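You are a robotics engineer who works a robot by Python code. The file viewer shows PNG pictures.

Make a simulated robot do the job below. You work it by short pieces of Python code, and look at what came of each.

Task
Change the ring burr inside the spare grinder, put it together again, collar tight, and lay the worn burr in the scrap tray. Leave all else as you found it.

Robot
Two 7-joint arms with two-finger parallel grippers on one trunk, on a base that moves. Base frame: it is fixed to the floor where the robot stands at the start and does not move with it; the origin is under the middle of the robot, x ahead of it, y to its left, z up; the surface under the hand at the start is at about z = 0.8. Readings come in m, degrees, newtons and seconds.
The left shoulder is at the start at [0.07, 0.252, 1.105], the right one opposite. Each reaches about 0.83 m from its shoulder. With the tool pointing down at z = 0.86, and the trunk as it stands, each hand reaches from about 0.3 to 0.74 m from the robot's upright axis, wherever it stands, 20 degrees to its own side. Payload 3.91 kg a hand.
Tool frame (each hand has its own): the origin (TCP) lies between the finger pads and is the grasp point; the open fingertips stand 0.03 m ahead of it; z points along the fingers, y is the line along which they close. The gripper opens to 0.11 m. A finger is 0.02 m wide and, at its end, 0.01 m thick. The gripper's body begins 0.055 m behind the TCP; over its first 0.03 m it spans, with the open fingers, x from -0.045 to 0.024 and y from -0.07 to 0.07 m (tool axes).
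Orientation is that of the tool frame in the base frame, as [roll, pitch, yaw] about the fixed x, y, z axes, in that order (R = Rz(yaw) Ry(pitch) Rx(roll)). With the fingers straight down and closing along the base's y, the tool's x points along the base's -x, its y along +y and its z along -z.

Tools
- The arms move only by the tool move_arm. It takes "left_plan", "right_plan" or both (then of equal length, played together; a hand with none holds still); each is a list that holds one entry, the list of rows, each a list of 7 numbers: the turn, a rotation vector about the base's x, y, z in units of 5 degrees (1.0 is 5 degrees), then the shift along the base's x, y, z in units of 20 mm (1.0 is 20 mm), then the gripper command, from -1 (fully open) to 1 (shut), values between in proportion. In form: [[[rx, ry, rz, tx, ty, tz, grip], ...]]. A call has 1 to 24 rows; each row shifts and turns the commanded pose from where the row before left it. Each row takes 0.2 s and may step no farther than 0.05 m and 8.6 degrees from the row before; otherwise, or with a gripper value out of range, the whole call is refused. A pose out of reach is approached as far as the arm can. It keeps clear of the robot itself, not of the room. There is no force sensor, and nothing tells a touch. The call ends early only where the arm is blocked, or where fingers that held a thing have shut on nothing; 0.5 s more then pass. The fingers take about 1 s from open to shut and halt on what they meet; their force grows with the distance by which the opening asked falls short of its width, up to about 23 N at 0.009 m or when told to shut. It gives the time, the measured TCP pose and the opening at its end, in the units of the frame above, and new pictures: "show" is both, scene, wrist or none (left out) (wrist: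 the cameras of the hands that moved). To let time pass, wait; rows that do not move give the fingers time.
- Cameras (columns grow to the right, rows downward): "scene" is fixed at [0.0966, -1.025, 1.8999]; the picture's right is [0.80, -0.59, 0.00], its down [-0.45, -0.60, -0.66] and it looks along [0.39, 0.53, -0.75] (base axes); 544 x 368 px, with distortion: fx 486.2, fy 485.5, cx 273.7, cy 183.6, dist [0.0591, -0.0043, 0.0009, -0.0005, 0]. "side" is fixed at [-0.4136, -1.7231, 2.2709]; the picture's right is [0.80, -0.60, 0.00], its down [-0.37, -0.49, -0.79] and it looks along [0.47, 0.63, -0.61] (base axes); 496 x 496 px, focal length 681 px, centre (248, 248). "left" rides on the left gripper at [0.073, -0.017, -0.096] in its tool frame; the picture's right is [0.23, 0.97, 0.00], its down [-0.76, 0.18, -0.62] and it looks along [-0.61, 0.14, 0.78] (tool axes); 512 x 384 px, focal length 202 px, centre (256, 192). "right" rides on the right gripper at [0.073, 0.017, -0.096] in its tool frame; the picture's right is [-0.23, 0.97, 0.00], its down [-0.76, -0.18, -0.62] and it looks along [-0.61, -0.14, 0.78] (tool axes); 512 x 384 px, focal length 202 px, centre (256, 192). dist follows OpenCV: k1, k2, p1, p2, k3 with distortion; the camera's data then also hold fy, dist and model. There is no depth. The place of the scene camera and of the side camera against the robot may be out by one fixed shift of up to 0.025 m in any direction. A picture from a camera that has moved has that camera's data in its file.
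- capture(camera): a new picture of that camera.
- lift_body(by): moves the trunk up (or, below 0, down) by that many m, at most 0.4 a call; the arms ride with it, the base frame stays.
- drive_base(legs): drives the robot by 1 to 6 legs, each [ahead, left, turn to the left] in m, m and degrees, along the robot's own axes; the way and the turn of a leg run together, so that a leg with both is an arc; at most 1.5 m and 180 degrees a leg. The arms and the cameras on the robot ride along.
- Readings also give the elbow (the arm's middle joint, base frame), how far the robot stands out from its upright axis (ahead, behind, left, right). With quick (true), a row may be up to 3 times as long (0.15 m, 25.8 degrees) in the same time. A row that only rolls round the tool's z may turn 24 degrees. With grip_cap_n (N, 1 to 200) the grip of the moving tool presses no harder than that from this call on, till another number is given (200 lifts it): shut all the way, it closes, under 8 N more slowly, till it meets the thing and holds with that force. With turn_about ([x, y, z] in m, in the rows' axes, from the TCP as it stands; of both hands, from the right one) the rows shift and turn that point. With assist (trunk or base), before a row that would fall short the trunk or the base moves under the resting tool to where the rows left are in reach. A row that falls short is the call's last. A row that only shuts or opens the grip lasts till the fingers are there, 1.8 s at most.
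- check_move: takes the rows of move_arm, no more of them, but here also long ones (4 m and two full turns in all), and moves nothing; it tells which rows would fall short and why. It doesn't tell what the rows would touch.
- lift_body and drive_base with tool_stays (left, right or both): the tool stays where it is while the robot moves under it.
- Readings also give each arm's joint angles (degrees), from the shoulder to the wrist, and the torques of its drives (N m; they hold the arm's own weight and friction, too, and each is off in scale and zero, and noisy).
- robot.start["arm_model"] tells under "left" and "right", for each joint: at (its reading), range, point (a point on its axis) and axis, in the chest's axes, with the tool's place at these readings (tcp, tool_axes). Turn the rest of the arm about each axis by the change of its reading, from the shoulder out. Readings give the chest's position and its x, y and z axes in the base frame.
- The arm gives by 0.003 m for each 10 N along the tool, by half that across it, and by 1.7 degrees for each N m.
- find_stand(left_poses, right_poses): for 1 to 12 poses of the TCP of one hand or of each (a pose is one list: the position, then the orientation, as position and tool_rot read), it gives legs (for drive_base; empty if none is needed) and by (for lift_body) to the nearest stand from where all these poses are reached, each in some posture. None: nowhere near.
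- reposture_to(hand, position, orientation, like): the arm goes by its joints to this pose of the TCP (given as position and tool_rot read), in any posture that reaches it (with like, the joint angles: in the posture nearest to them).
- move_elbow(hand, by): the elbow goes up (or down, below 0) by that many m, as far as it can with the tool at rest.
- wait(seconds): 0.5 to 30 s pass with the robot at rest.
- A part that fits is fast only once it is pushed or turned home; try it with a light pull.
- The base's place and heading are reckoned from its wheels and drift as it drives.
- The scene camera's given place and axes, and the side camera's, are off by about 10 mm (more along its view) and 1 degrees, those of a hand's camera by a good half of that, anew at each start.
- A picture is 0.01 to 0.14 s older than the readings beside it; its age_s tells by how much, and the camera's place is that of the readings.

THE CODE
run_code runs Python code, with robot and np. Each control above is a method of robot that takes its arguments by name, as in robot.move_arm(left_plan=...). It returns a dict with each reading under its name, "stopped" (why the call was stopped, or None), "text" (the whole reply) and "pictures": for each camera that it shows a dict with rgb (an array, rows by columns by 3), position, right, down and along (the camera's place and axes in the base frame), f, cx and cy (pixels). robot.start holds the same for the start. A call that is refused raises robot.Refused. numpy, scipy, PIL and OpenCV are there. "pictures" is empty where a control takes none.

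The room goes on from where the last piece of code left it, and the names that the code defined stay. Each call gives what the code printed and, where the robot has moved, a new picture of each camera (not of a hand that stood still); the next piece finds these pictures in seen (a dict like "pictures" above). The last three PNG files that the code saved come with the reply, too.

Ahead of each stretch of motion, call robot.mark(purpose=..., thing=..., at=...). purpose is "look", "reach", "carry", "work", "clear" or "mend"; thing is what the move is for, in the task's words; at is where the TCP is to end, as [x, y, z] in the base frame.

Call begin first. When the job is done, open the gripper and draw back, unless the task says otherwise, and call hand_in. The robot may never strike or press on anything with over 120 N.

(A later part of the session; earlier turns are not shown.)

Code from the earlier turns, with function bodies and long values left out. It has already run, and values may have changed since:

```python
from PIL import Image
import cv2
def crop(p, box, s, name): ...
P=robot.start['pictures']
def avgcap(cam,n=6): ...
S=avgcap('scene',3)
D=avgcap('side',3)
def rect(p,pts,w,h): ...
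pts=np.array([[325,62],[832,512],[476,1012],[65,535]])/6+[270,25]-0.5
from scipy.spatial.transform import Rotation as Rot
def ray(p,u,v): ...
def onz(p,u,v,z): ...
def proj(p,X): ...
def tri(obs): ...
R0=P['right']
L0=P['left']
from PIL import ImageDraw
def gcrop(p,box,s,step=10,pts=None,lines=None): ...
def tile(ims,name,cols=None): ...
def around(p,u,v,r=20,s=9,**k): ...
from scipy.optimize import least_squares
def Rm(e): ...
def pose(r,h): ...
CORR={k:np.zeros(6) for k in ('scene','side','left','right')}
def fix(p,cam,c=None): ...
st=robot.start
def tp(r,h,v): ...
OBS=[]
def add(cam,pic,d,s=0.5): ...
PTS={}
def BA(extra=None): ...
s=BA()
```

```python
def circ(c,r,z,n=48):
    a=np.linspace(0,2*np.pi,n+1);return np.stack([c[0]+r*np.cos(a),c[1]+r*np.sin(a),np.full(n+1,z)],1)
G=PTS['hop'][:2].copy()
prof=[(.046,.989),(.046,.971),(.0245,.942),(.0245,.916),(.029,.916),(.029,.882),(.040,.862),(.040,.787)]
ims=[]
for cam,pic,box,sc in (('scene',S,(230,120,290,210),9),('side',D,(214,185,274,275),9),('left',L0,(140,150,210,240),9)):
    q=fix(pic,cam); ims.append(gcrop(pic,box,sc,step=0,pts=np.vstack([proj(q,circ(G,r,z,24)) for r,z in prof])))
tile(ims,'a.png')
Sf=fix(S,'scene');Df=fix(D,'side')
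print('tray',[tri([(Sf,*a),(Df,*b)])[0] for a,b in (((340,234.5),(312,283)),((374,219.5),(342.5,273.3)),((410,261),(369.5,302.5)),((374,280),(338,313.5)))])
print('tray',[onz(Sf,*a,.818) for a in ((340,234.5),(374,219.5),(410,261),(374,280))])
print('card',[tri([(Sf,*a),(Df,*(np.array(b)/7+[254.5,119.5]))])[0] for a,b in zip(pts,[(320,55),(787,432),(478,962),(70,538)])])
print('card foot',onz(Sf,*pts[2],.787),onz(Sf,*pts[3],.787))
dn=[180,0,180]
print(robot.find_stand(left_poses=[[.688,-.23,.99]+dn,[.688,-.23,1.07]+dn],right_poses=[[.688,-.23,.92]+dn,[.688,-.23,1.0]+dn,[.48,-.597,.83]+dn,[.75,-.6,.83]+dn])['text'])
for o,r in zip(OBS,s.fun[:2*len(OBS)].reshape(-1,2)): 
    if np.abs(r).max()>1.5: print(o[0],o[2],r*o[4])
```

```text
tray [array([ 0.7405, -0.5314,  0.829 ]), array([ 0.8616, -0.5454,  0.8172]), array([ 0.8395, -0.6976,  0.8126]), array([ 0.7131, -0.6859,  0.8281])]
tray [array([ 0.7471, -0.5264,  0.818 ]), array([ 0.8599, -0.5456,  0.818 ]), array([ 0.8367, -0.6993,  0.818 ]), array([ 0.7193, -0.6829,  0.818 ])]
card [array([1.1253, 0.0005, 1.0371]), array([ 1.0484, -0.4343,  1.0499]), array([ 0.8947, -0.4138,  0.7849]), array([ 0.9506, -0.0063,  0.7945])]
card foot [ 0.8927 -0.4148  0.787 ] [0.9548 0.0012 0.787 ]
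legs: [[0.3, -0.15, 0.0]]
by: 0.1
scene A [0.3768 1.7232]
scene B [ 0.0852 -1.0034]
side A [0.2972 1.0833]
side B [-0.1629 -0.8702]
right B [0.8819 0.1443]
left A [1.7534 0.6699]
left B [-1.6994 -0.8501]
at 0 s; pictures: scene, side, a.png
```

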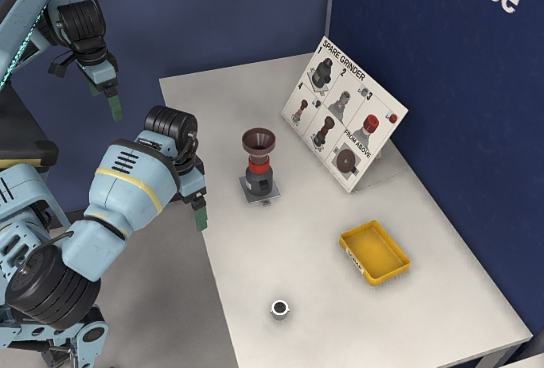

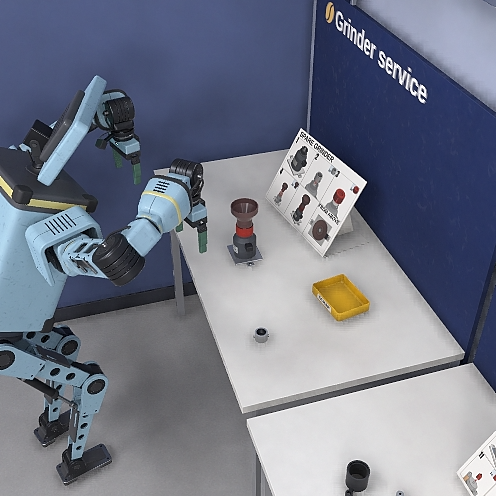

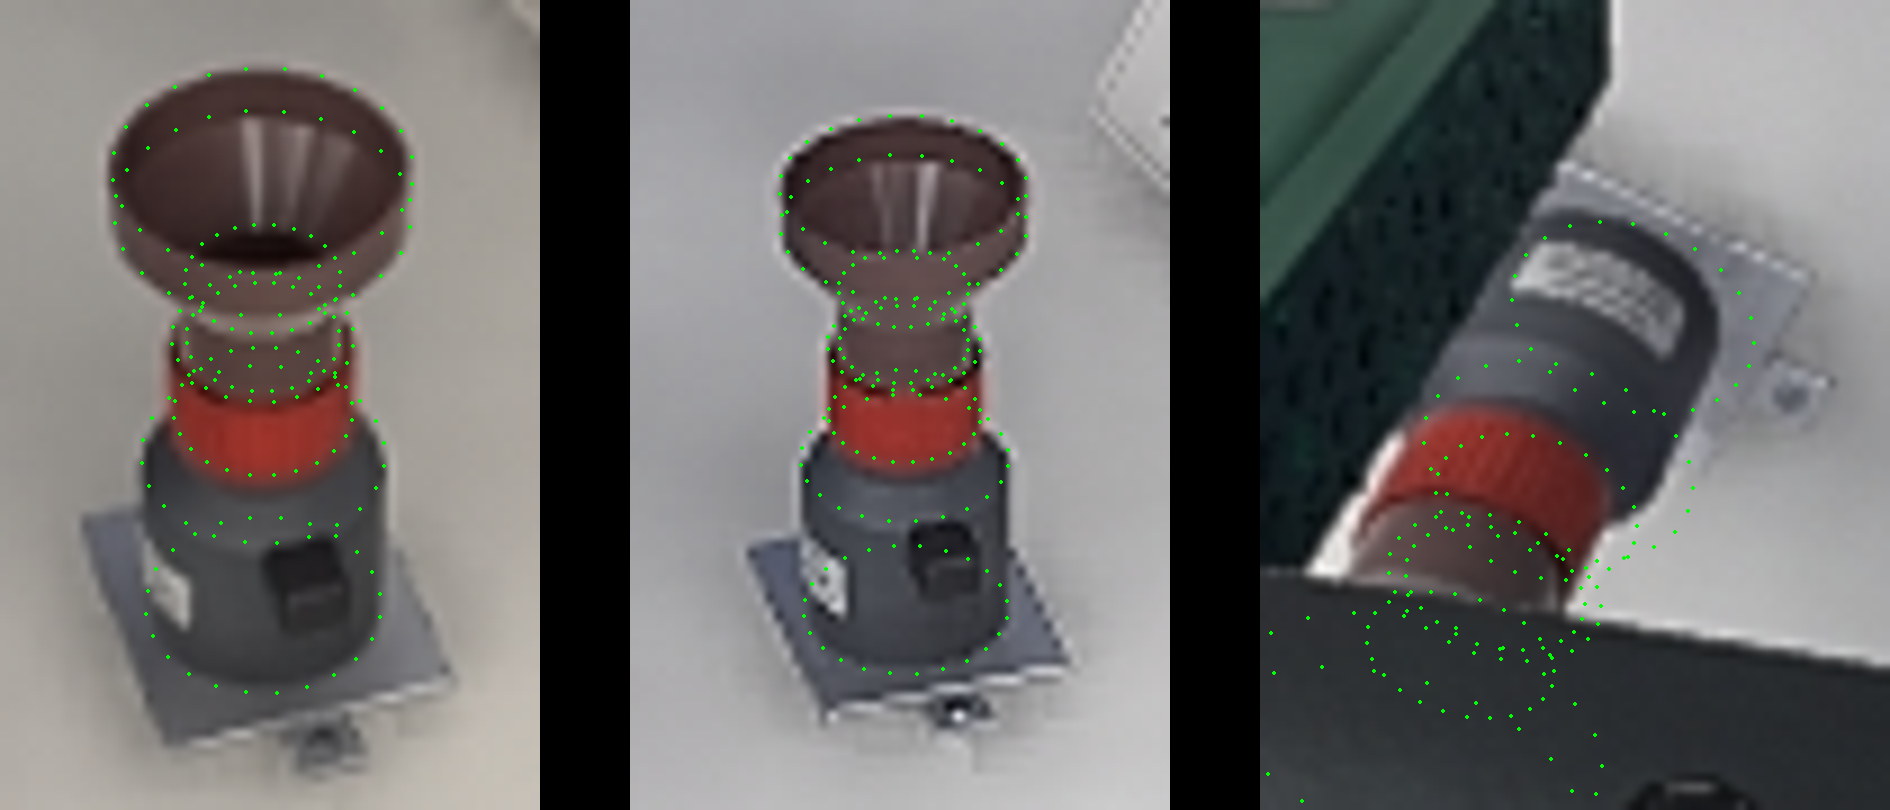

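```python
OBS[:]=[o for o in OBS if not(o[0]=='left' and isinstance(o[2],str) and o[2]=='B')]
s=BA()
def row(dp=(0,0,0),dr=(0,0,0),g=-1): return [float(x) for x in list(np.array(dr)/5)+list(np.array(dp)/.02)+[g]]
off=np.array([.2,-.13,0])
def chk(h,seq,r=st,off=np.zeros(3)):
    p=np.array(r[h+'_position']);rows=[]
    for q,dy in seq:
        q=np.array(q)-off;rows.append(row(q-p,(0,0,dy)));p=q
    return robot.check_move(**{h+'_plan':[rows]})['text']
print(chk('left',[((.688,-.23,1.06),0),((.688,-.23,.99),0),((.688,-.23,1.06),0),((.68,.05,1.06),0)],off=off))
print(chk('right',[((.688,-.23,1.0),-100),((.688,-.23,.91),0),((.688,-.23,.91),150),((.688,-.23,.91),150)],off=off))
print(chk('right',[((.688,-.23,1.0),0),((.65,-.4,.82),0),((.688,-.23,1.0),0),((.78,-.6,.9),0),((.78,-.6,.83),0),((.78,-.6,.9),0),((.48,-.597,.9),-30),((.48,-.597,.83),0)],off=off))
```

```text
cost 6.650479891238388 55
scene [0.6486 1.4109 0.1587] [ 0.0096 -0.0038  0.0013] sd [0.3342 0.3015 0.2398] [0.0061 0.0067 0.006 ]
side [-0.4062 -0.359  -0.0609] [ 0.0136 -0.0008 -0.0131] sd [0.3165 0.269  0.2257] [0.0094 0.0111 0.0125]
left [ 0.1705 -0.4266  0.0267] [ 0.0015  0.0013 -0.0022] sd [0.3487 0.4865 0.4868] [0.0017 0.0014 0.0021]
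right [0.046  0.5845 0.3497] [-0.0041  0.003   0.0009] sd [0.3223 0.3428 0.2801] [0.0014 0.0013 0.002 ]
A [ 0.6528 -0.1676  0.8011] [0.0037 0.0035 0.0052]
B [ 0.6184 -0.2683  0.8011] [0.0036 0.0033 0.0053]
C [ 0.7104 -0.3014  0.8011] [0.0042 0.0033 0.0052]
T_2 [ 0.2668 -0.8112  0.7957] [0.0028 0.0037 0.0038]
T_fr [ 0.9252 -1.0008  0.7958] [0.0065 0.0055 0.004 ]
T_l [0.7039 0.4291 0.7957] [0.0058 0.0092 0.004 ]
T_r [ 0.2812 -0.773   0.7959] [0.0027 0.0034 0.0038]
bolt [ 0.6605 -0.2966  0.7997] [0.0044 0.0037 0.006 ]
burr [ 0.4768 -0.598   0.825 ] [0.0024 0.0025 0.0037]
hop [ 0.6817 -0.2346  0.9968] [0.0037 0.0034 0.0042]
every row is in reach
right hand would fall short: row 1, 2, 3, 4 (row 1: joint 2 at its end (1 is at the shoulder); short by 0.033 m and 8.0 degrees; another posture of the arm reaches the last pose; with assist the robot looks for a place from which the rows are in reach)
right hand would fall short: row 1, 3 (row 1: joint 2 at its end (1 is at the shoulder); short by 0.034 m and 0.0 degrees; another posture of the arm reaches the last pose; with assist the robot looks for a place from which the rows are in reach)
at 0 s; pictures: scene, side
```

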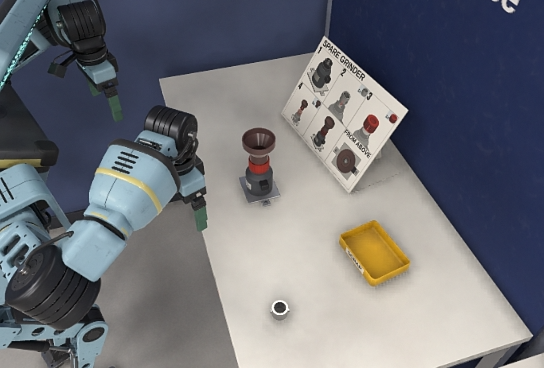

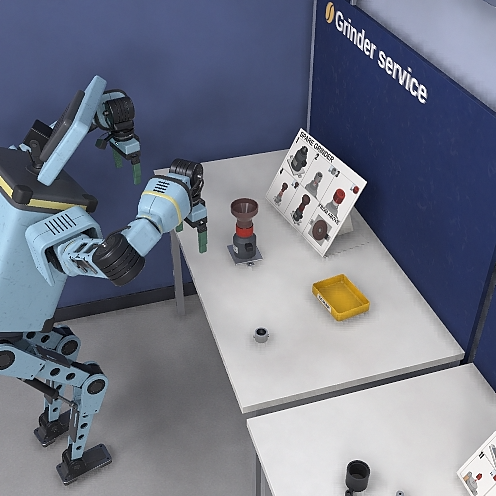

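```python
AM=st['arm_model']
def fk(h,q,r=st):
    m=AM[h];R=np.eye(3);t=np.zeros(3);pts_=[]
    for a,p,ax,qq in zip(m['at'],m['point'],m['axis'],q):
        p=np.array(p);ax=np.array(ax)/np.linalg.norm(ax);pts_.append(R@p+t)
        Ri=Rot.from_rotvec(ax*np.radians(qq-a)).as_matrix()
        t=t+R@(p-Ri@p);R=R@Ri
    C=np.array(r['chest axes']).T;c=np.array(r['chest position'])
    return C@(R@m['tcp']+t)+c, C@R@np.array(m['tool_axes']).T,[C@p+c for p in pts_]
def ik(h,p,R,q0,r=st,j2=None):
    lo,hi=np.array(AM[h]['range']).T
    def f(q):
        a,b,_=fk(h,q,r);return np.r_[(a-p)*1000,Rot.from_matrix(b@R.T).as_rotvec()*300,(q-q0)*.01,[] if j2 is None else [q[1]-j2]]
    s=least_squares(f,np.clip(q0,lo+.01,hi-.01),bounds=(lo,hi));return s.x.round(0),round(np.linalg.norm(s.fun[:6]),1),fk(h,s.x,r)[2][3]
def Rd(yaw): return Rm([180,0,180+yaw])
G=PTS['hop'][:2].copy()
def rel(p,stand):
    Rz=Rot.from_euler('z',-stand[2],degrees=True).as_matrix();return Rz@(np.array(p)-[stand[0],stand[1],0])
for stand in [(.2,-.13,0),(.2,-.1,0),(.19,-.13,-10),(.17,-.13,0)]:
    seq=[(st['right_position'],0)]+[(rel(p,stand),dy) for p,dy in [((*G,1.0),-100),((*G,.92),0),((*G,.92),150),((*G,.92),150),((*G,.99),0),((.64,-.38,.99),-100),((.64,-.38,.83),0),((.64,-.38,.99),0),((*G,.99),-100),((*G,.92),0),((*G,.99),0),((.77,-.6,.9),0),((.77,-.6,.84),0),((.477,-.598,.9),-30),((.477,-.598,.835),0),((*G,.99),30)]]]
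    p=np.array(st['right_position']);rows=[]
    for q,dy in seq: rows.append(row(np.array(q)-p,(0,0,dy)));p=np.array(q)
    lr=[row((.1,.3,-.1))]+[row()]*(len(rows)-1)
    try: print(stand,robot.check_move(right_plan=[rows],left_plan=[lr])['text'])
    except Exception as e: print(e)
    print(ik('right',rel((*G,.92),stand),Rd(0),np.array(st['right_joint angles'])))
    print(ik('right',rel((*G,1.0),stand),Rd(0),np.array(st['right_joint angles'])))
    print(ik('left',rel((*G,1.0),stand),Rd(0),np.array(st['left_joint angles'])))
```

```text
Traceback (most recent call last):
  File "code8", line 21
    seq=[(st['right_position'],0)]+[(rel(p,stand),dy) for p,dy in [((*G,1.0),-100),((*G,.92),0),((*G,.92),150),((*G,.92),150),((*G,.99),0),((.64,-.38,.99),-100),((.64,-.38,.83),0),((.64,-.38,.99),0),((*G,.99),-100),((*G,.92),0),((*G,.99),0),((.77,-.6,.9),0),((.77,-.6,.84),0),((.477,-.598,.9),-30),((.477,-.598,.835),0),((*G,.99),30)]]]
                                                                                                                                                                                                                                                                                                                                               ^
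SyntaxError: unmatched ']'
at 0 s; pictures: none, as the robot has not moved
```

```python
AM=st['arm_model']
def fk(h,q,r=st):
    m=AM[h];R=np.eye(3);t=np.zeros(3);pts_=[]
    for a,p,ax,qq in zip(m['at'],m['point'],m['axis'],q):
        p=np.array(p);ax=np.array(ax)/np.linalg.norm(ax);pts_.append(R@p+t)
        Ri=Rot.from_rotvec(ax*np.radians(qq-a)).as_matrix()
        t=t+R@(p-Ri@p);R=R@Ri
    C=np.array(r['chest axes']).T;c=np.array(r['chest position'])
    return C@(R@m['tcp']+t)+c, C@R@np.array(m['tool_axes']).T,[C@p+c for p in pts_]
def ik(h,p,R,q0,r=st,j2=None):
    lo,hi=np.array(AM[h]['range']).T
    def f(q):
        a,b,_=fk(h,q,r);return np.r_[(a-p)*1000,Rot.from_matrix(b@R.T).as_rotvec()*300,(q-q0)*.01,[] if j2 is None else [q[1]-j2]]
    s=least_squares(f,np.clip(q0,lo+.01,hi-.01),bounds=(lo,hi));return s.x.round(0),round(np.linalg.norm(s.fun[:6]),1),fk(h,s.x,r)[2][3]
def Rd(yaw): return Rm([180,0,180+yaw])
G=PTS['hop'][:2].copy()
def rel(p,stand):
    Rz=Rot.from_euler('z',-stand[2],degrees=True).as_matrix();return Rz@(np.array(p)-[stand[0],stand[1],0])
W=[((*G,1.0),-100),((*G,.92),0),((*G,.92),150),((*G,.92),150),((*G,.99),0),((.64,-.38,.99),-100),((.64,-.38,.83),0),((.64,-.38,.99),0),((*G,.99),-100),((*G,.92),0),((*G,.99),0),((.77,-.6,.9),0),((.77,-.6,.84),0),((.477,-.598,.9),-30),((.477,-.598,.835),0),((*G,.99),30)]
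for stand in [(.2,-.13,0),(.2,-.1,0),(.19,-.13,-10),(.17,-.13,0)]:
    p=np.array(st['right_position']);rows=[row()]
    for q,dy in W:
        q=rel(q,stand);rows.append(row(q-p,(0,0,dy)));p=q
    lr=[row((.1,.3,-.1))]+[row()]*(len(rows)-1)
    try: print(stand,robot.check_move(right_plan=[rows],left_plan=[lr])['text'])
    except Exception as e: print(e)
    print(ik('right',rel((*G,.92),stand),Rd(0),np.array(st['right_joint angles'])))
    print(ik('right',rel((*G,1.0),stand),Rd(0),np.array(st['right_joint angles'])))
    print(ik('left',rel((*G,1.0),stand),Rd(0),np.array(st['left_joint angles'])))
```

```text
(0.2, -0.13, 0) right hand would fall short: row 2, 3, 4, 5, 6, 7, 10, 11, 12, 17 (row 2: joint 2 at its end (1 is at the shoulder); short by 0.026 m and 7.0 degrees; another posture of the arm reaches the last pose; with assist the robot looks for a place from which the rows are in reach)
(array([-60., 147.,  90., 108.,  91., -89.,  75.]), np.float64(13.3), array([ 0.3661, -0.4077,  1.1087]))
(array([-49., 147.,  90., 106., 101., -92.,  74.]), np.float64(16.0), array([ 0.3599, -0.4077,  1.1652]))
(array([ 126.,   -6.,  -83.,   73.,  -86.,   98., -101.]), np.float64(0.0), array([0.3963, 0.1886, 1.145 ]))
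(0.2, -0.1, 0) every row is in reach
(array([-45., 147.,  71., 108., 100., -77.,  71.]), np.float64(0.0), array([ 0.3568, -0.4091,  1.176 ]))
(array([-36., 147.,  74., 105., 109., -83.,  68.]), np.float64(0.0), array([ 0.3427, -0.4087,  1.219 ]))
(array([ 127.,  -12.,  -84.,   66.,  -86.,   97., -102.]), np.float64(0.0), array([0.3879, 0.1565, 1.1481]))
(0.19, -0.13, -10) right hand would fall short: row 2, 3, 4, 5, 6, 7, 8, 9, 10, 11, 12, 13, 17 (row 2: joint 2 at its end (1 is at the shoulder); short by 0.123 m and 27.0 degrees; another posture of the arm reaches the last pose; with assist the robot looks for a place from which the rows are in reach)
(array([-60., 147.,  90., 109.,  89., -81.,  76.]), np.float64(88.4), array([ 0.3661, -0.4077,  1.1069]))
(array([-50., 147.,  90., 108., 100., -84.,  76.]), np.float64(90.7), array([ 0.3606, -0.4077,  1.1619]))
(array([ 124.,    8.,  -81.,   84.,  -86.,  100., -103.]), np.float64(0.0), array([0.403 , 0.2696, 1.1359]))
(0.17, -0.13, 0) right hand would fall short: row 2, 3, 4, 5, 6, 7, 10, 11, 12, 17 (row 2: joint 2 at its end (1 is at the shoulder); short by 0.041 m and 10.0 degrees; another posture of the arm reaches the last pose; with assist the robot looks for a place from which the rows are in reach)
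(array([-60., 147.,  90., 103.,  90., -88.,  70.]), np.float64(23.3), array([ 0.3661, -0.4077,  1.1083]))
(array([-50., 147.,  90., 102., 100., -91.,  69.]), np.float64(26.4), array([ 0.3607, -0.4077,  1.1613]))
(array([ 126.,   -8.,  -84.,   64.,  -86.,   98., -107.]), np.float64(0.0), array([0.3937, 0.1773, 1.1464]))
at 0 s; pictures: scene, side
```

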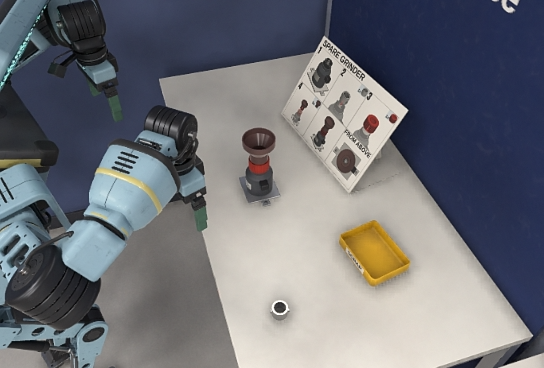

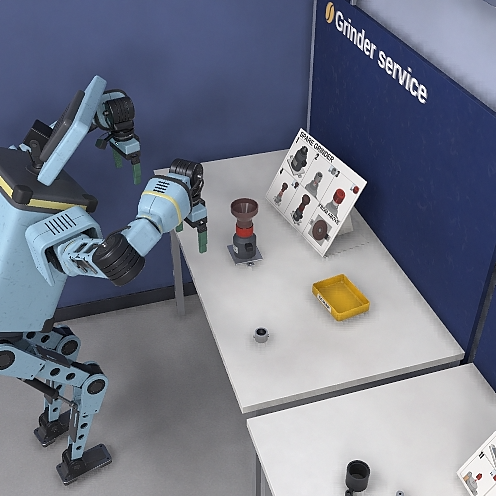

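```python
stand=(.19,-.21,-12)
q0=np.array([125,25,-95,90,100,-90,70.])
for n,p in (('G',(*G,.92)),('G+',(*G,1.0)),('tray',(.77,-.6,.84)),('burr',(.477,-.598,.835)),('park',(.62,-.39,.83))):
    print(n,ik('right',rel(p,stand),Rd(0),q0))
print(ik('left',rel((*G,1.0),stand),Rd(0),np.array(st['left_joint angles'])))
robot.mark(purpose='reach',thing='spare grinder',at=[.53,-.353,1.183])
r1=robot.drive_base(legs=[[.214,-.191,-12]])
print(r1['text'])
```

```text
G (array([124.,  -1., -95.,  80.,  96., -86.,  80.]), np.float64(0.0), array([ 0.4023, -0.2182,  1.13  ]))
G+ (array([132.,  -1., -91.,  77., 102., -92.,  78.]), np.float64(0.0), array([ 0.3957, -0.2166,  1.1744]))
tray (array([116.,  30., -99.,  61.,  93., -80.,  31.]), np.float64(0.0), array([ 0.3737, -0.3909,  1.0844]))
burr (array([ 117.,   75., -104.,  133.,   78.,  -78.,   60.]), np.float64(0.0), array([ 0.1864, -0.5649,  1.093 ]))
park (array([ 116.,   27., -101.,  107.,   84.,  -79.,   81.]), np.float64(0.0), array([ 0.3791, -0.3784,  1.0829]))
(array([ 122.,   24.,  -78.,  100.,  -86.,  102., -104.]), np.float64(0.0), array([0.3858, 0.3623, 1.1228]))
time_s: 2.7
left_position: [0.5312, -0.3531, 1.1822]
left_tool_rot: [-180.0, 0.0, 168.1]
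left_opening: 0.1099
left_joint angles: [141.5, -2.2, -65.4, 86.6, -67.4, 113.2, -81.6]
left_joint torques: [19.13, 3.51, 8.31, -1.56, 0.16, -0.16, 0.07]
left_elbow: [0.6004, -0.0801, 1.2393]
right_position: [0.4553, -0.7009, 1.146]
right_tool_rot: [180.0, 0.1, 168.1]
right_opening: 0.1099
right_joint angles: [33.9, 115.6, 20.3, 112.5, 123.7, -101.0, 29.5]
right_joint torques: [6.62, 11.45, 6.79, -3.77, 0.0, -0.09, 0.0]
right_elbow: [0.1616, -0.7671, 1.2585]
trunk travel left (down, up): [-0.369, 0.145]
robot x, y, heading: [0.1928, -0.2122, -11.9]
stands out: [0.444, 0.301, 0.314, 0.627]
chest position: [0.2437, -0.2243, 1.1153]
chest axes: [[0.8522, -0.1806, -0.491], [0.2074, 0.9783, 0.0002], [0.4803, -0.102, 0.8712]]
at 3 s; pictures: scene, right, left, side
```

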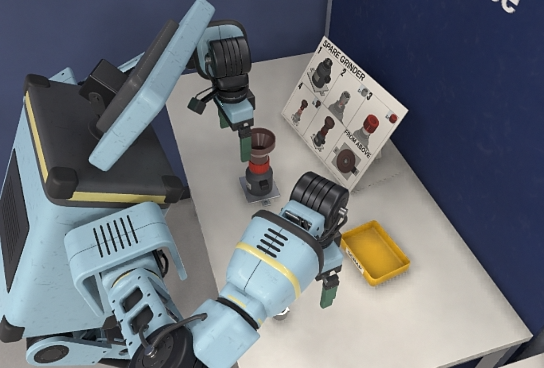

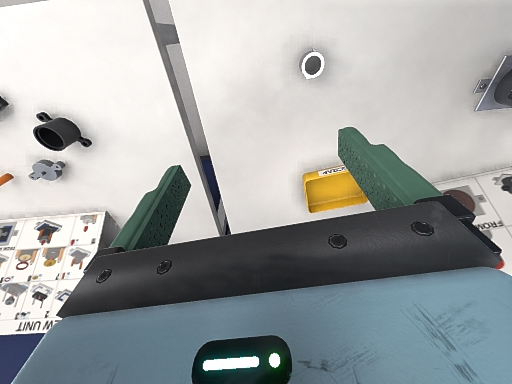

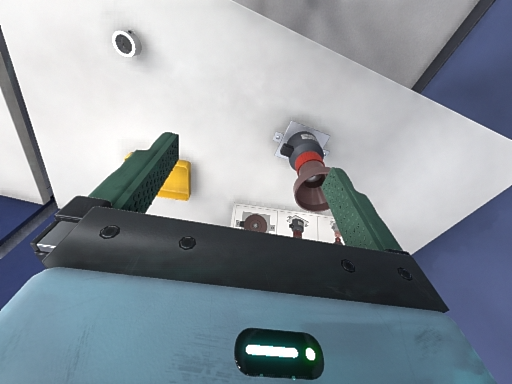

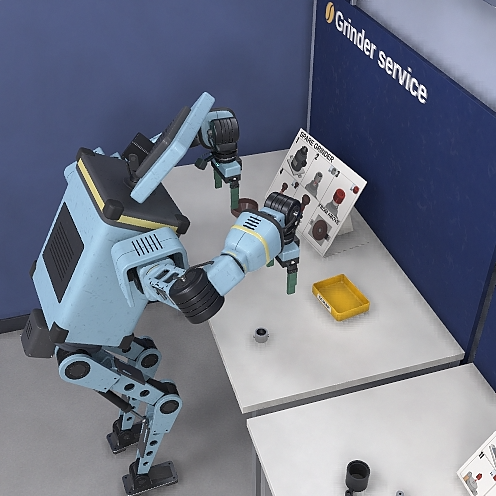

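```python
L1,R1,S1,D1=[seen[k] for k in ('left','right','scene','side')]
def prj(cam,pic): return proj(fix(pic,cam),np.array(list(PTS.values())))
tile([around(L1,*q,pts=prj('left',L1)) for q in [(126,44),(286,140),(320,140),(312,188),(48,200)]]+[around(R1,*q,pts=prj('right',R1)) for q in [(313,65),(490,70),(486,100),(222,225)]]+[around(S1,328,296),around(S1,245,150),around(D1,291,283)],'a.png',4)
tile([gcrop(L1,(260,110,350,220),9,pts=np.vstack([proj(fix(L1,'left'),circ(G,r,z+.008,24)) for r,z in prof[:2]+prof[4:6]]))],'b.png')
print(proj(fix(S1,'scene'),[tp(r1,'right',[0,-.062,.03]),tp(r1,'left',[0,-.062,.03])]),proj(fix(D1,'side'),[tp(r1,'right',[0,-.062,.03])]))
```

```text
[[325.405  306.1436]
 [246.0792 161.1087]] [[289.8943 293.062 ]]
at 3 s; pictures: a.png, b.png
```

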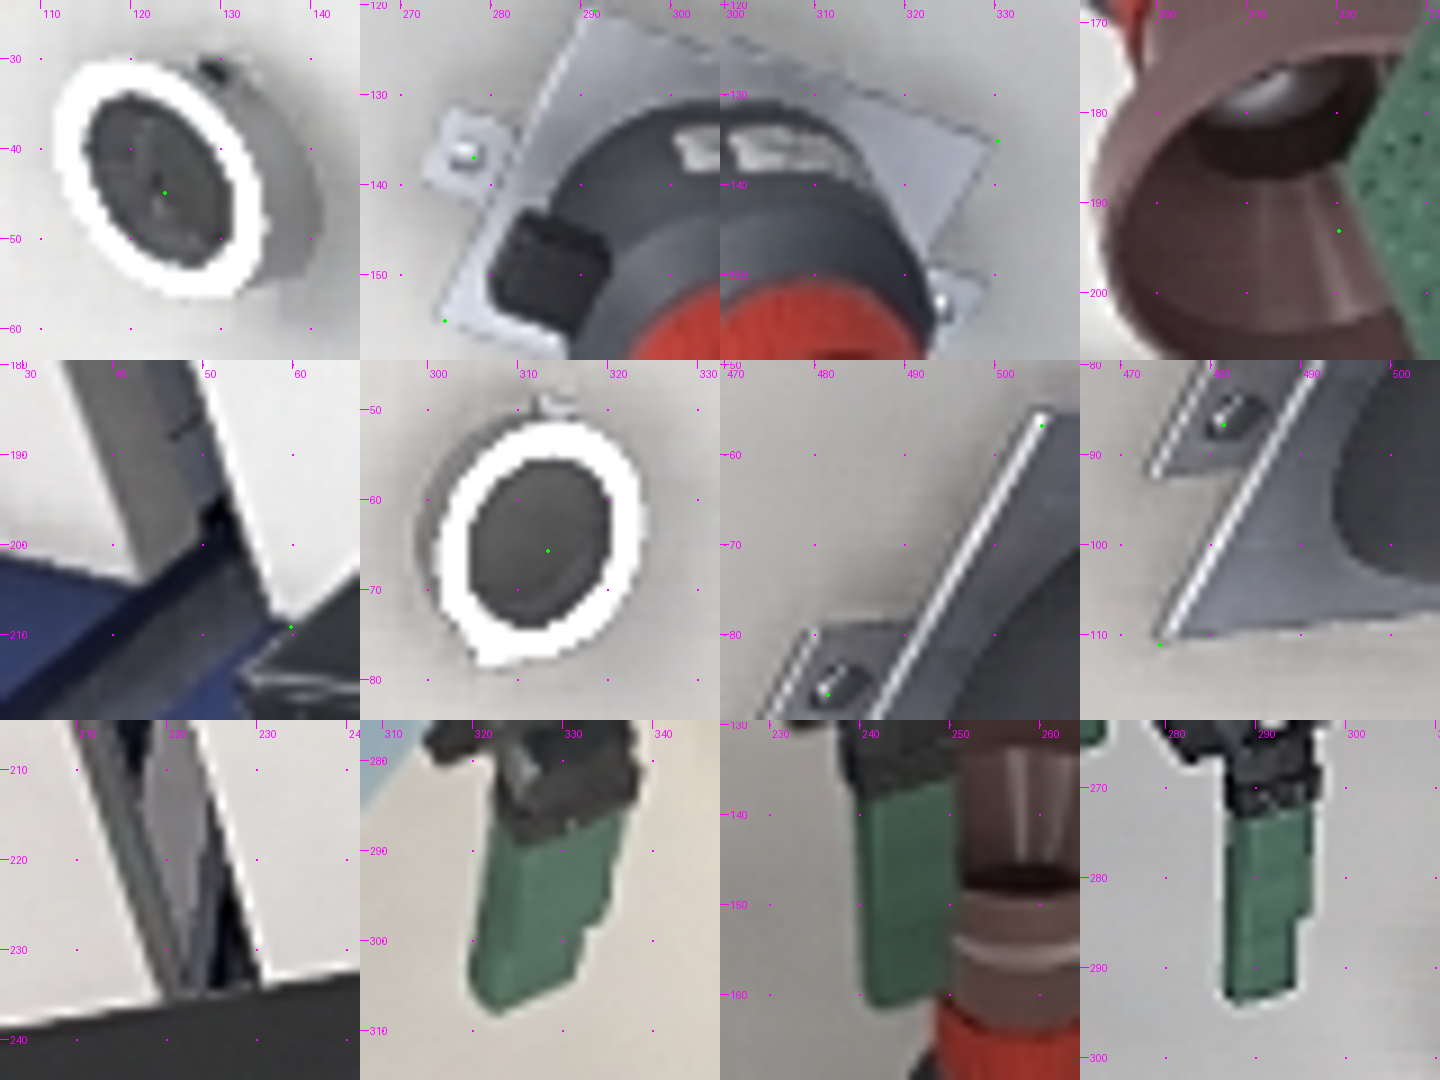

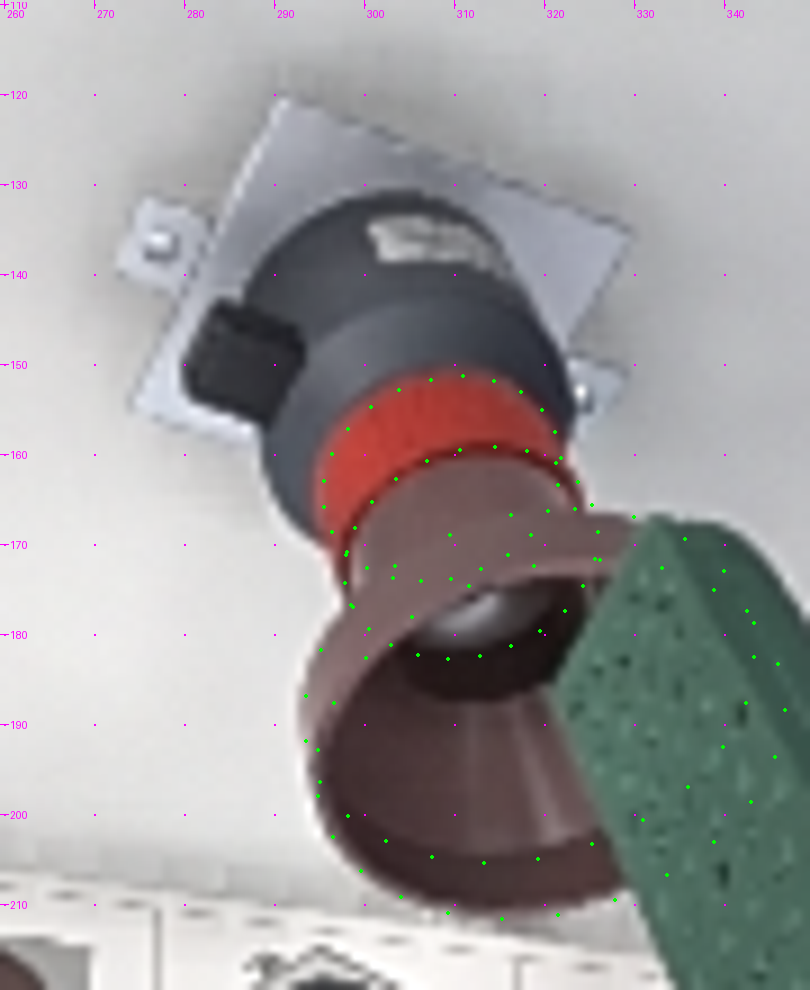

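```python
add('left',L1,[('burr',(123.2,43.6)),('B',(290.8,120.2)),('A',(329.7,135)),('C',(273.8,155)),('bolt',(277.2,136.7)),('hop',(319.7,193))])
add('right',R1,[('burr',(312.5,65)),('B',(505,55.3)),('C',(474.5,110.7)),('bolt',(482.8,86))])
add('scene',S1,[(tp(r1,'right',[0,-.062,.03]),(326.3,305.7)),(tp(r1,'left',[0,-.062,.03]),(246,160.7))],1)
add('side',D1,[(tp(r1,'right',[0,-.062,.03]),(291,293))],1)
s=BA()
MOUNT={'left':(np.array([.073,-.017,-.096]),np.array([[.2273,.9738,0],[-.7606,.1775,-.6245],[-.6082,.142,.781]]).T),
       'right':(np.array([.073,.017,-.096]),np.array([[-.2273,.9738,0],[-.7606,-.1775,-.6245],[-.6082,-.142,.781]]).T)}
def campose(pic,h):
    A=np.stack([pic['right'],pic['down'],pic['along']],1);R=Rot.from_matrix(A@MOUNT[h][1].T).as_matrix()
    return np.array(pic['position'])-R@MOUNT[h][0],R
def show(pic,h):
    p,R=campose(pic,h);print(h,'from cam',p,np.degrees(Rot.from_matrix(R@Rd(0).T).as_euler('xyz')))
show(L1,'left');show(R1,'right')
CMD={h:dict(p=campose(pic,h)[0],yaw=-11.95,g=-1) for h,pic in (('left',L1),('right',R1))}
def gw(w): return float(np.clip(1-2*w/.11,-1,1))
def plan(h,wps,v=.045,w=8.2,ease=True,blend=0.0):
    """wps: list of (xyz,yaw,grip); one flowing path with rounded corners"""
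    c=CMD[h];K=[np.r_[c['p'],c['yaw'],c['g']]]
    for p,y,g in wps: K.append(np.r_[K[-1][:3] if p is None else p,K[-1][3] if y is None else y,K[-1][4] if g is None else g])
    cost=lambda d:max(np.linalg.norm(d[:3])/v,abs(d[3])/w,1e-6)
    Q=[K[0]]
    for i in range(1,len(K)-1):
        a,b=K[i-1]-K[i],K[i+1]-K[i]
        A=K[i]+a*min(.5,blend/max(np.linalg.norm(a[:3]),1e-9));B=K[i]+b*min(.5,blend/max(np.linalg.norm(b[:3]),1e-9))
        Q+=[(1-t)**2*A+2*t*(1-t)*K[i]+t*t*B for t in np.linspace(0,1,9)]
    Q=np.array(Q+[K[-1]]);u=np.r_[0,np.cumsum([cost(d) for d in np.diff(Q,axis=0)])]
    n=1
    while True:
        wt=np.ones(n)
        if ease and n>2: wt[0]=wt[-1]=.5
        if wt.sum()>=u[-1]-1e-3: break
        n+=1
    t=np.r_[0,np.cumsum(wt)]/wt.sum()*u[-1]
    X=np.stack([np.interp(t,u,Q[:,k]) for k in range(5)],1)
    return [row(b[:3]-a[:3],(0,0,b[3]-a[3]),b[4]) for a,b in zip(X[:-1],X[1:])]
def brief(r,h):
    print('t',r['time_s'],'stop',r['stopped'],h,r[h+'_position'],r[h+'_tool_rot'],'open',r[h+'_opening'],'q',r[h+'_joint angles'],'tau',r[h+'_joint torques'])
def run(h,rows,**k):
    global last
    for i in range(0,len(rows),24):
        rr=rows[i:i+24];r=robot.move_arm(**{h+'_plan':[rr]},**k);last=r
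        a=np.array(rr);c=CMD[h];c['p']=c['p']+a[:,3:6].sum(0)*.02;c['yaw']+=a[:,2].sum()*5;c['g']=rr[-1][6]
        if r['stopped']: print(r['text']);raise RuntimeError('stopped')
    brief(r,h);return r
def go(h,wps,kw={},**k): return run(h,plan(h,wps,**k),**kw)
G=PTS['hop'][:2].copy()
robot.mark(purpose='reach',thing='hopper of the spare grinder',at=[*G,1.055])
go('left',[((*G,1.10),None,None),((*G,1.055),None,None)],blend=.04)
print(CMD)
```

```text
cost 9.872811310018003 81
scene [0.5544 1.4883 0.3208] [ 0.0079 -0.0048  0.0002] sd [0.2706 0.2307 0.1681] [0.0045 0.0052 0.0031]
side [-0.475  -0.2178  0.0763] [ 0.008  -0.0025 -0.0145] sd [0.2469 0.2228 0.1584] [0.0078 0.0087 0.0072]
left [ 0.2014 -0.3499  0.0394] [ 0.0012  0.0015 -0.0026] sd [0.2865 0.2534 0.1648] [0.0012 0.0012 0.0016]
right [0.1727 0.3344 0.51  ] [-0.0033  0.0031  0.0011] sd [0.2217 0.2085 0.1377] [0.0011 0.0012 0.0016]
A [ 0.6526 -0.1681  0.8004] [0.0022 0.002  0.0021]
B [ 0.6173 -0.2698  0.8004] [0.002  0.0017 0.0021]
C [ 0.7098 -0.3032  0.8004] [0.0023 0.0018 0.0022]
T_2 [ 0.2641 -0.811   0.796 ] [0.0019 0.0021 0.0027]
T_fr [ 0.9219 -1.003   0.7961] [0.0047 0.003  0.0028]
T_l [0.7046 0.4263 0.796 ] [0.0047 0.0079 0.0029]
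T_r [ 0.2787 -0.7728  0.7962] [0.0018 0.0019 0.0027]
bolt [ 0.6584 -0.2989  0.802 ] [0.0022 0.0019 0.0025]
burr [ 0.4749 -0.5987  0.8247] [0.0016 0.0012 0.002 ]
hop [ 0.6814 -0.2356  0.9966] [0.0021 0.0018 0.002 ]
left from cam [ 0.5301 -0.3526  1.1838] [ -0.0427   0.1107 -12.0273]
right from cam [ 0.4556 -0.7011  1.1448] [  0.0441   0.0825 -11.9504]
t 4.6 stop None left [0.6819, -0.2355, 1.0541] [-180.0, 0.0, 168.1] open 0.1099 q [135.5, 24.6, -87.1, 97.2, -74.0, 97.5, -105.9] tau [22.07, 0.9, 9.71, -0.72, 0.16, -0.07, -0.02]
{'left': {'p': array([ 0.6814, -0.2356,  1.055 ]), 'yaw': np.float64(-11.95), 'g': -1.0}, 'right': {'p': array([ 0.4556, -0.7011,  1.1448]), 'yaw': -11.95, 'g': -1}}
at 5 s; pictures: scene, left, side
```

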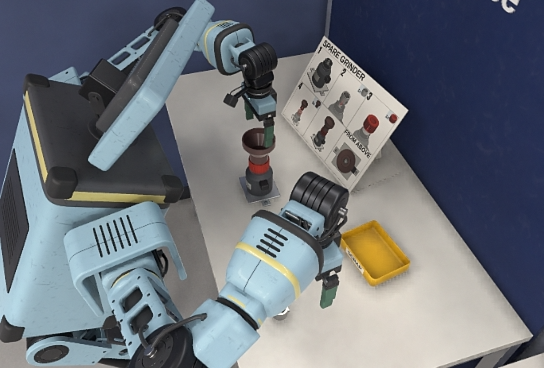

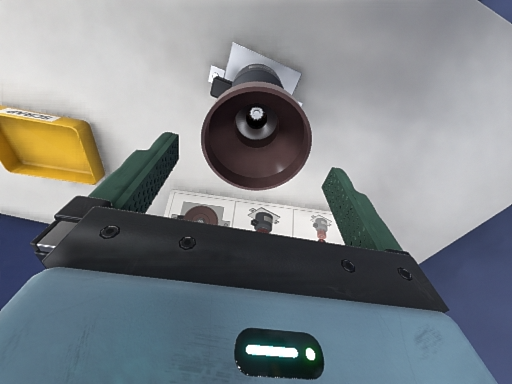

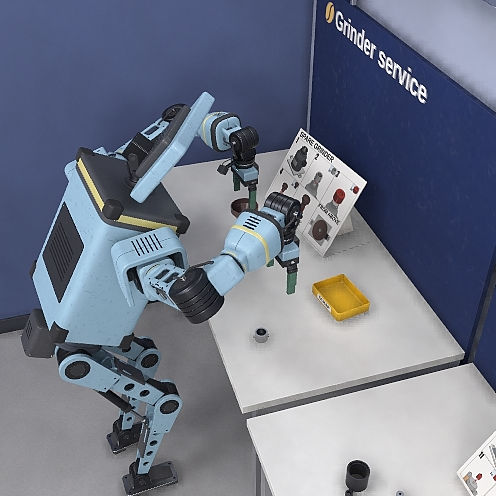

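```python
L2=seen['left'];show(L2,'left')
q=fix(L2,'left')
tile([gcrop(L2,(180,30,330,200),7,pts=np.vstack([proj(q,circ(G,.046,.9966,36)),prj('left',L2)]))],'a.png')
Image.fromarray(L2['rgb']).crop((160,185,350,250)).rotate(180).resize((1330,455),Image.LANCZOS).save('b.png')
```

```text
left from cam [ 0.6821 -0.2356  1.053 ] [ -0.0734   0.048  -11.9025]
at 5 s; pictures: a.png, b.png
```

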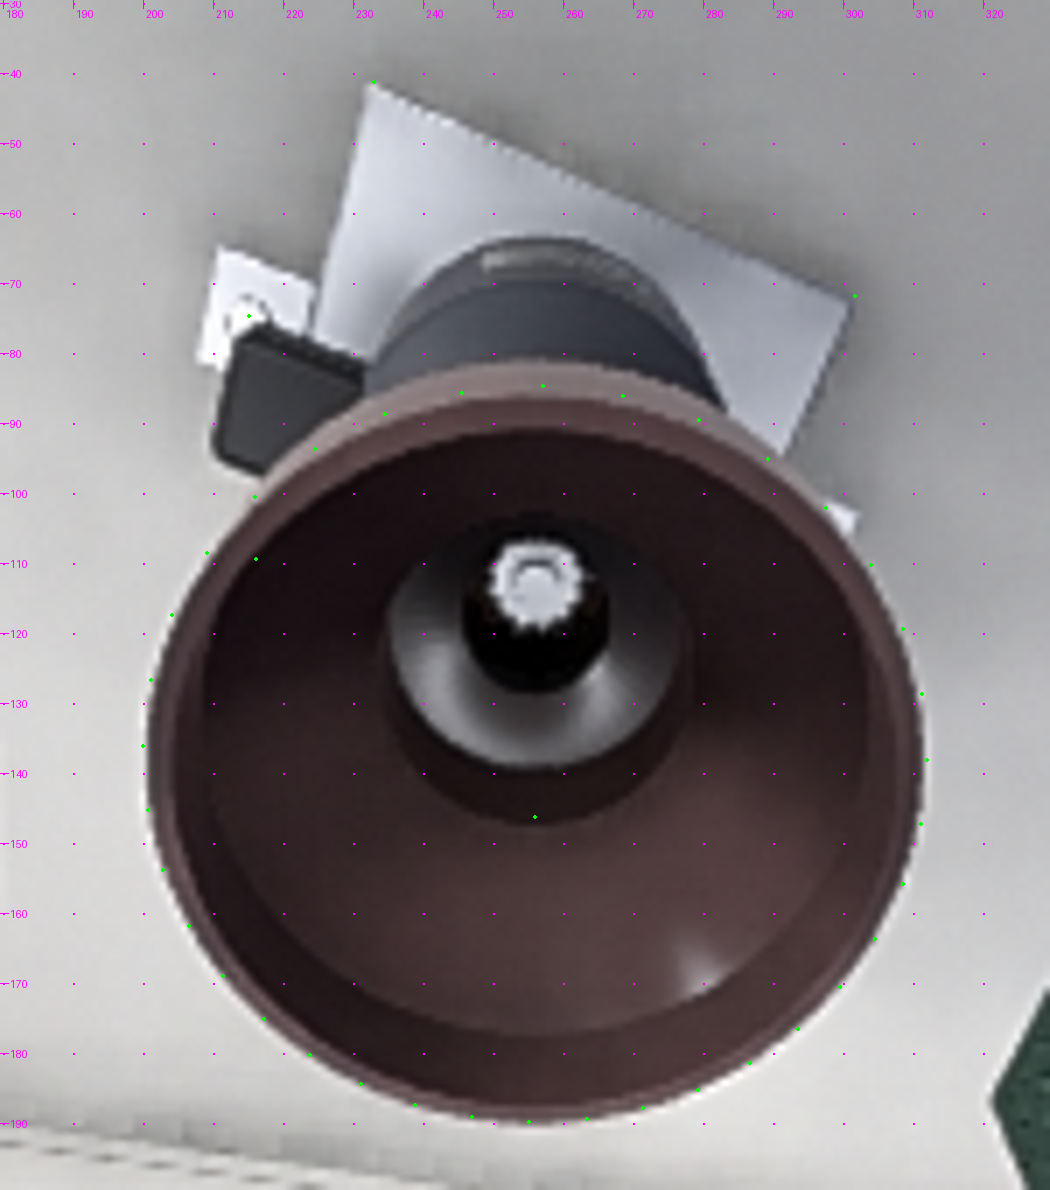

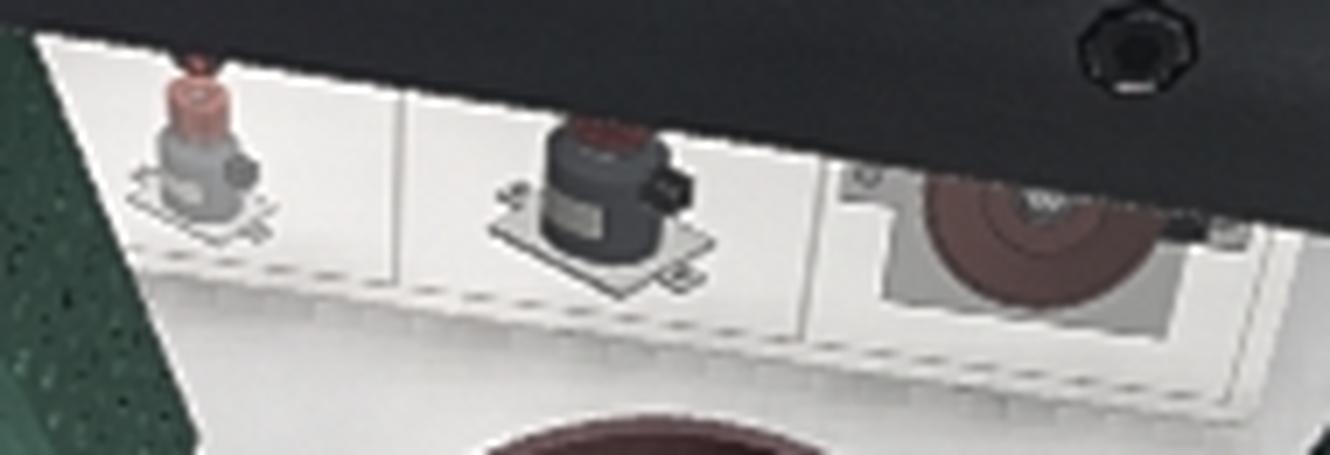

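```python
add('left',L2,[('B',(231.8,41.2)),('A',(301.2,72.2))])
robot.mark(purpose='reach',thing='hopper of the spare grinder',at=[*G,.988])
go('left',[((*G,.989),None,None)],v=.03)
L3=robot.capture(camera='left')['pictures']['left'];show(L3,'left')
ra=run('left',[row(g=1)])
L4=robot.capture(camera='left')['pictures']['left'];show(L4,'left')
HOP_GRIP=dict(CMD['left'])
robot.mark(purpose='work',thing='hopper of the spare grinder',at=[*G,.996])
rb=run('left',[row((0,0,.004),g=1)]*2)
L5=robot.capture(camera='left')['pictures']['left'];show(L5,'left')
tile([gcrop(p,(130,0,390,280),2,step=0) for p in (L3,L4,L5)],'a.png')
```

```text
t 5.9 stop None left [0.6827, -0.2352, 0.9868] [-180.0, 0.0, 168.1] open 0.1099 q [129.4, 25.6, -90.1, 100.8, -80.2, 92.4, -104.5] tau [22.39, -0.15, 9.16, -0.62, 0.06, -0.34, 0.08]
left from cam [ 0.683  -0.2361  0.9883] [ -0.0571   0.0553 -11.9252]
t 6.9 stop None left [0.6826, -0.2353, 0.9867] [-180.0, 0.0, 168.0] open 0.0912 q [129.4, 25.5, -90.1, 100.8, -80.2, 92.4, -104.5] tau [23.27, -0.41, 9.57, -0.7, 0.16, -0.13, 0.02]
left from cam [ 0.683  -0.2362  0.9881] [ -0.0373   0.0514 -11.9312]
t 7.8 stop None left [0.6824, -0.2356, 0.997] [-180.0, 0.0, 168.1] open 0.0912 q [130.1, 25.5, -89.6, 100.6, -79.5, 93.2, -104.5] tau [23.64, -0.34, 9.95, -0.95, 0.22, -0.01, -0.03]
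left from cam [ 0.6829 -0.2356  0.9957] [ -0.1253   0.13   -11.9295]
at 8 s; pictures: scene, left, side, a.png
```

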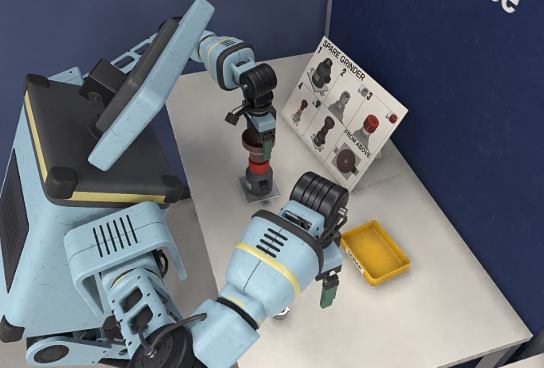

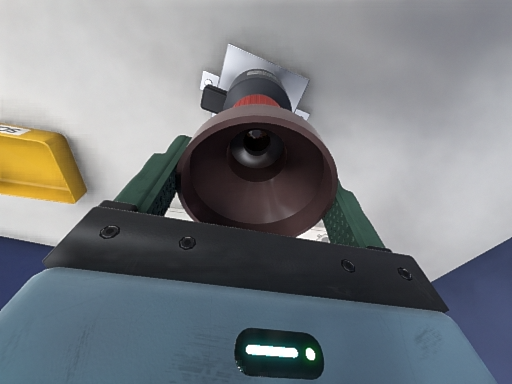

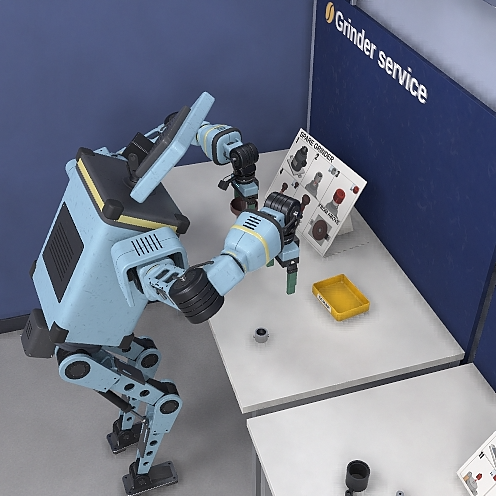

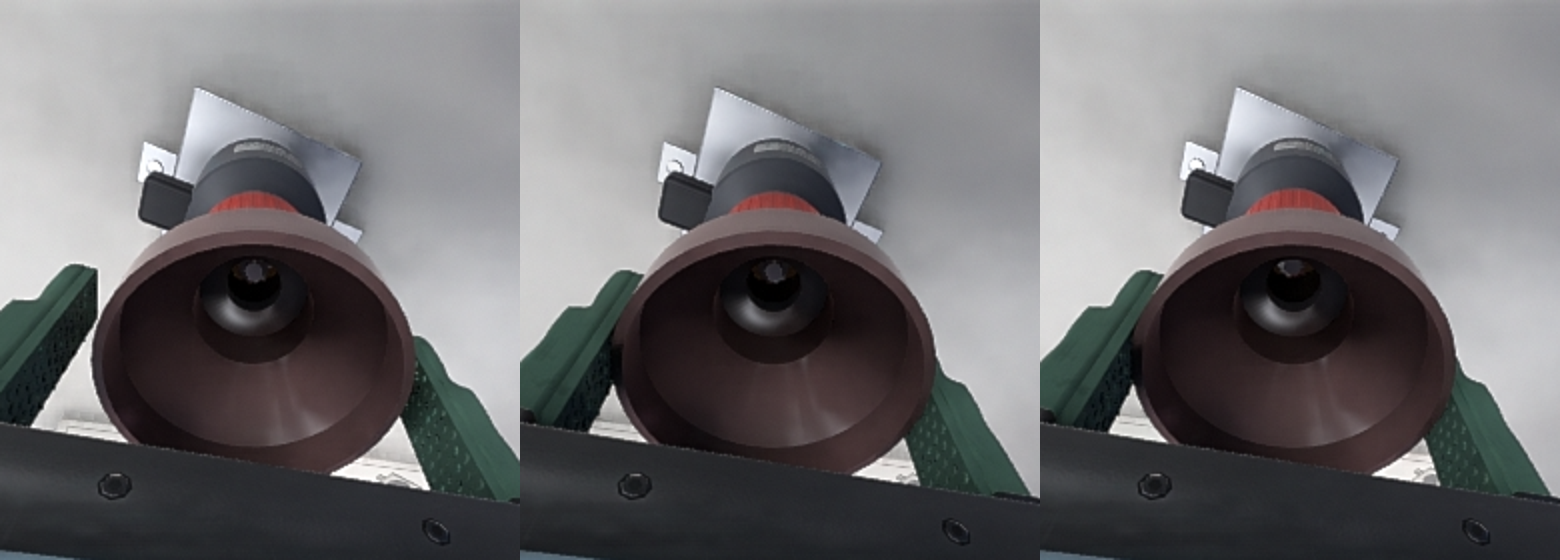

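```python
robot.mark(purpose='carry',thing='hopper of the spare grinder',at=[.70,.01,1.05])
go('left',[((*G,1.055),None,None),((.70,.01,1.05),None,None)],blend=.02,v=.035)
```

```text
t 10.1 stop None left [0.7004, 0.0105, 1.0486] [-179.9, 0.0, 168.0] open 0.0912 q [135.4, 62.8, -85.9, 111.6, -76.1, 104.1, -129.2] tau [17.15, -4.32, 9.03, -1.08, -0.02, -0.04, 0.04]
at 10 s; pictures: scene, left, side
```

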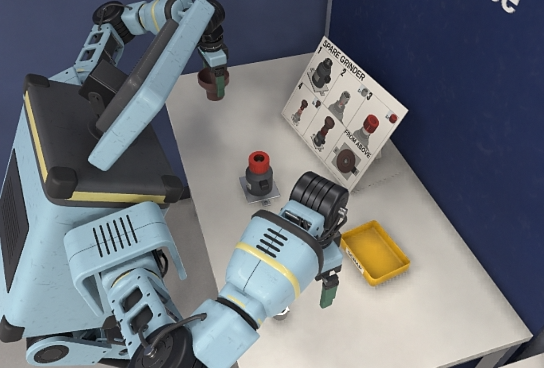

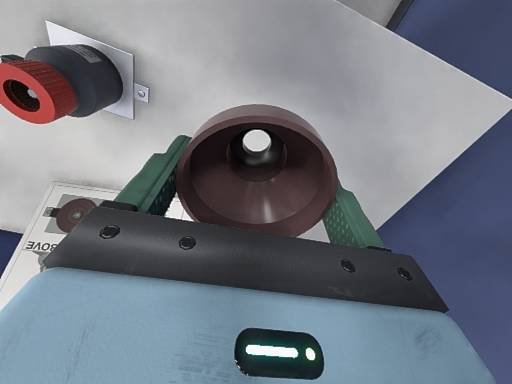

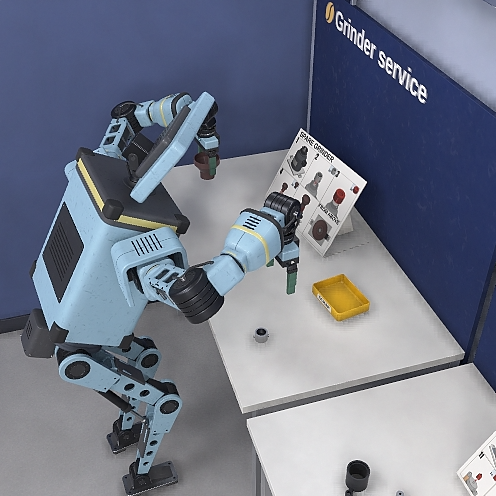

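```python
r2=last;L6=seen['left'];S6=seen['scene'];D6=seen['side']
q=fix(L6,'left')
G=np.array([.682,-.236])
cc=[(.029,.924),(.029,.888)]
tile([gcrop(L6,(0,10,160,135),8,pts=np.vstack([proj(q,circ(G,r,z,36)) for r,z in cc]+[prj('left',L6)]))],'a.png')
tile([gcrop(S6,(190,55,240,110),9),gcrop(D6,(185,135,235,190),9),gcrop(S6,(235,145,285,200),9,pts=np.vstack([proj(fix(S6,'scene'),circ(G,r,z,18)) for r,z in cc])),gcrop(L3,(215,35,320,95),5,pts=prj('left',L3))],'b.png',2)
for yaw in (-12,-70,-100,-110):
    print(yaw,ik('right',np.r_[G,.91],Rd(yaw),np.array([125,0,-90,80,100,-90,100.]),r2),ik('right',np.r_[G,1.01],Rd(yaw),np.array([125,0,-90,80,100,-90,100.]),r2))
qa=np.array(r2['right_joint angles']);qb=ik('right',np.r_[G,1.03],Rd(-95),np.array([135,0,-90,80,100,-90,160.]),r2)[0]
for t in np.linspace(0,1,9):
    a,b,c=fk('right',qa+(qb-qa)*t,r2);print(a,b[:,2],c[3])
```

```text
-12 (array([122.,  -0., -94.,  80.,  93., -86.,  80.]), np.float64(0.0), array([ 0.5409, -0.5098,  1.1191])) (array([130.,  -1., -87.,  77., 100., -95.,  79.]), np.float64(0.0), array([ 0.5355, -0.5059,  1.1691]))
-70 (array([123.,  -1., -95.,  80.,  94., -85., 138.]), np.float64(0.0), array([ 0.5407, -0.5093,  1.1234])) (array([132.,  -1., -90.,  77., 103., -92., 137.]), np.float64(0.0), array([ 0.5331, -0.5056,  1.1807]))
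-100 (array([124.,  -1., -96.,  80.,  95., -84., 168.]), np.float64(0.0), array([ 0.5406, -0.5089,  1.1269])) (array([134.,  -1., -93.,  77., 105., -90., 166.]), np.float64(0.0), array([ 0.531 , -0.5049,  1.1896]))
-110 (array([ 141.,   -6., -119.,   80.,  120.,  -65.,  172.]), np.float64(0.0), array([ 0.5251, -0.4758,  1.2145])) (array([ 144.,   -3., -106.,   77.,  118.,  -80.,  172.]), np.float64(0.0), array([ 0.5155, -0.4931,  1.2376]))
[ 0.4558 -0.6992  1.1446] [-0.0003 -0.0002 -1.    ] [ 0.1635 -0.7653  1.2603]
[ 0.4604 -0.7359  1.1025] [ 0.1107  0.2389 -0.9647] [ 0.1503 -0.7934  1.1783]
[ 0.4938 -0.7344  1.0513] [ 0.1674  0.4504 -0.877 ] [ 0.1774 -0.8051  1.0991]
[ 0.5508 -0.6914  1.0117] [ 0.1442  0.6086 -0.7802] [ 0.2391 -0.7987  1.0401]
[ 0.6138 -0.612   0.996 ] [ 0.0498  0.6882 -0.7237] [ 0.3217 -0.7732  1.0134]
[ 0.6625 -0.509   1.0021] [-0.0722  0.6679 -0.7408] [ 0.4072 -0.7285  1.0232]
[ 0.686  -0.4006  1.017 ] [-0.1565  0.537  -0.8289] [ 0.4782 -0.6663  1.0647]
[ 0.6881 -0.3057  1.0274] [-0.1414  0.3041 -0.9421] [ 0.5213 -0.5898  1.1257]
[ 0.6837 -0.2372  1.0302] [ 0.0021  0.0027 -1.    ] [ 0.5308 -0.5043  1.1905]
at 10 s; pictures: a.png, b.png
```

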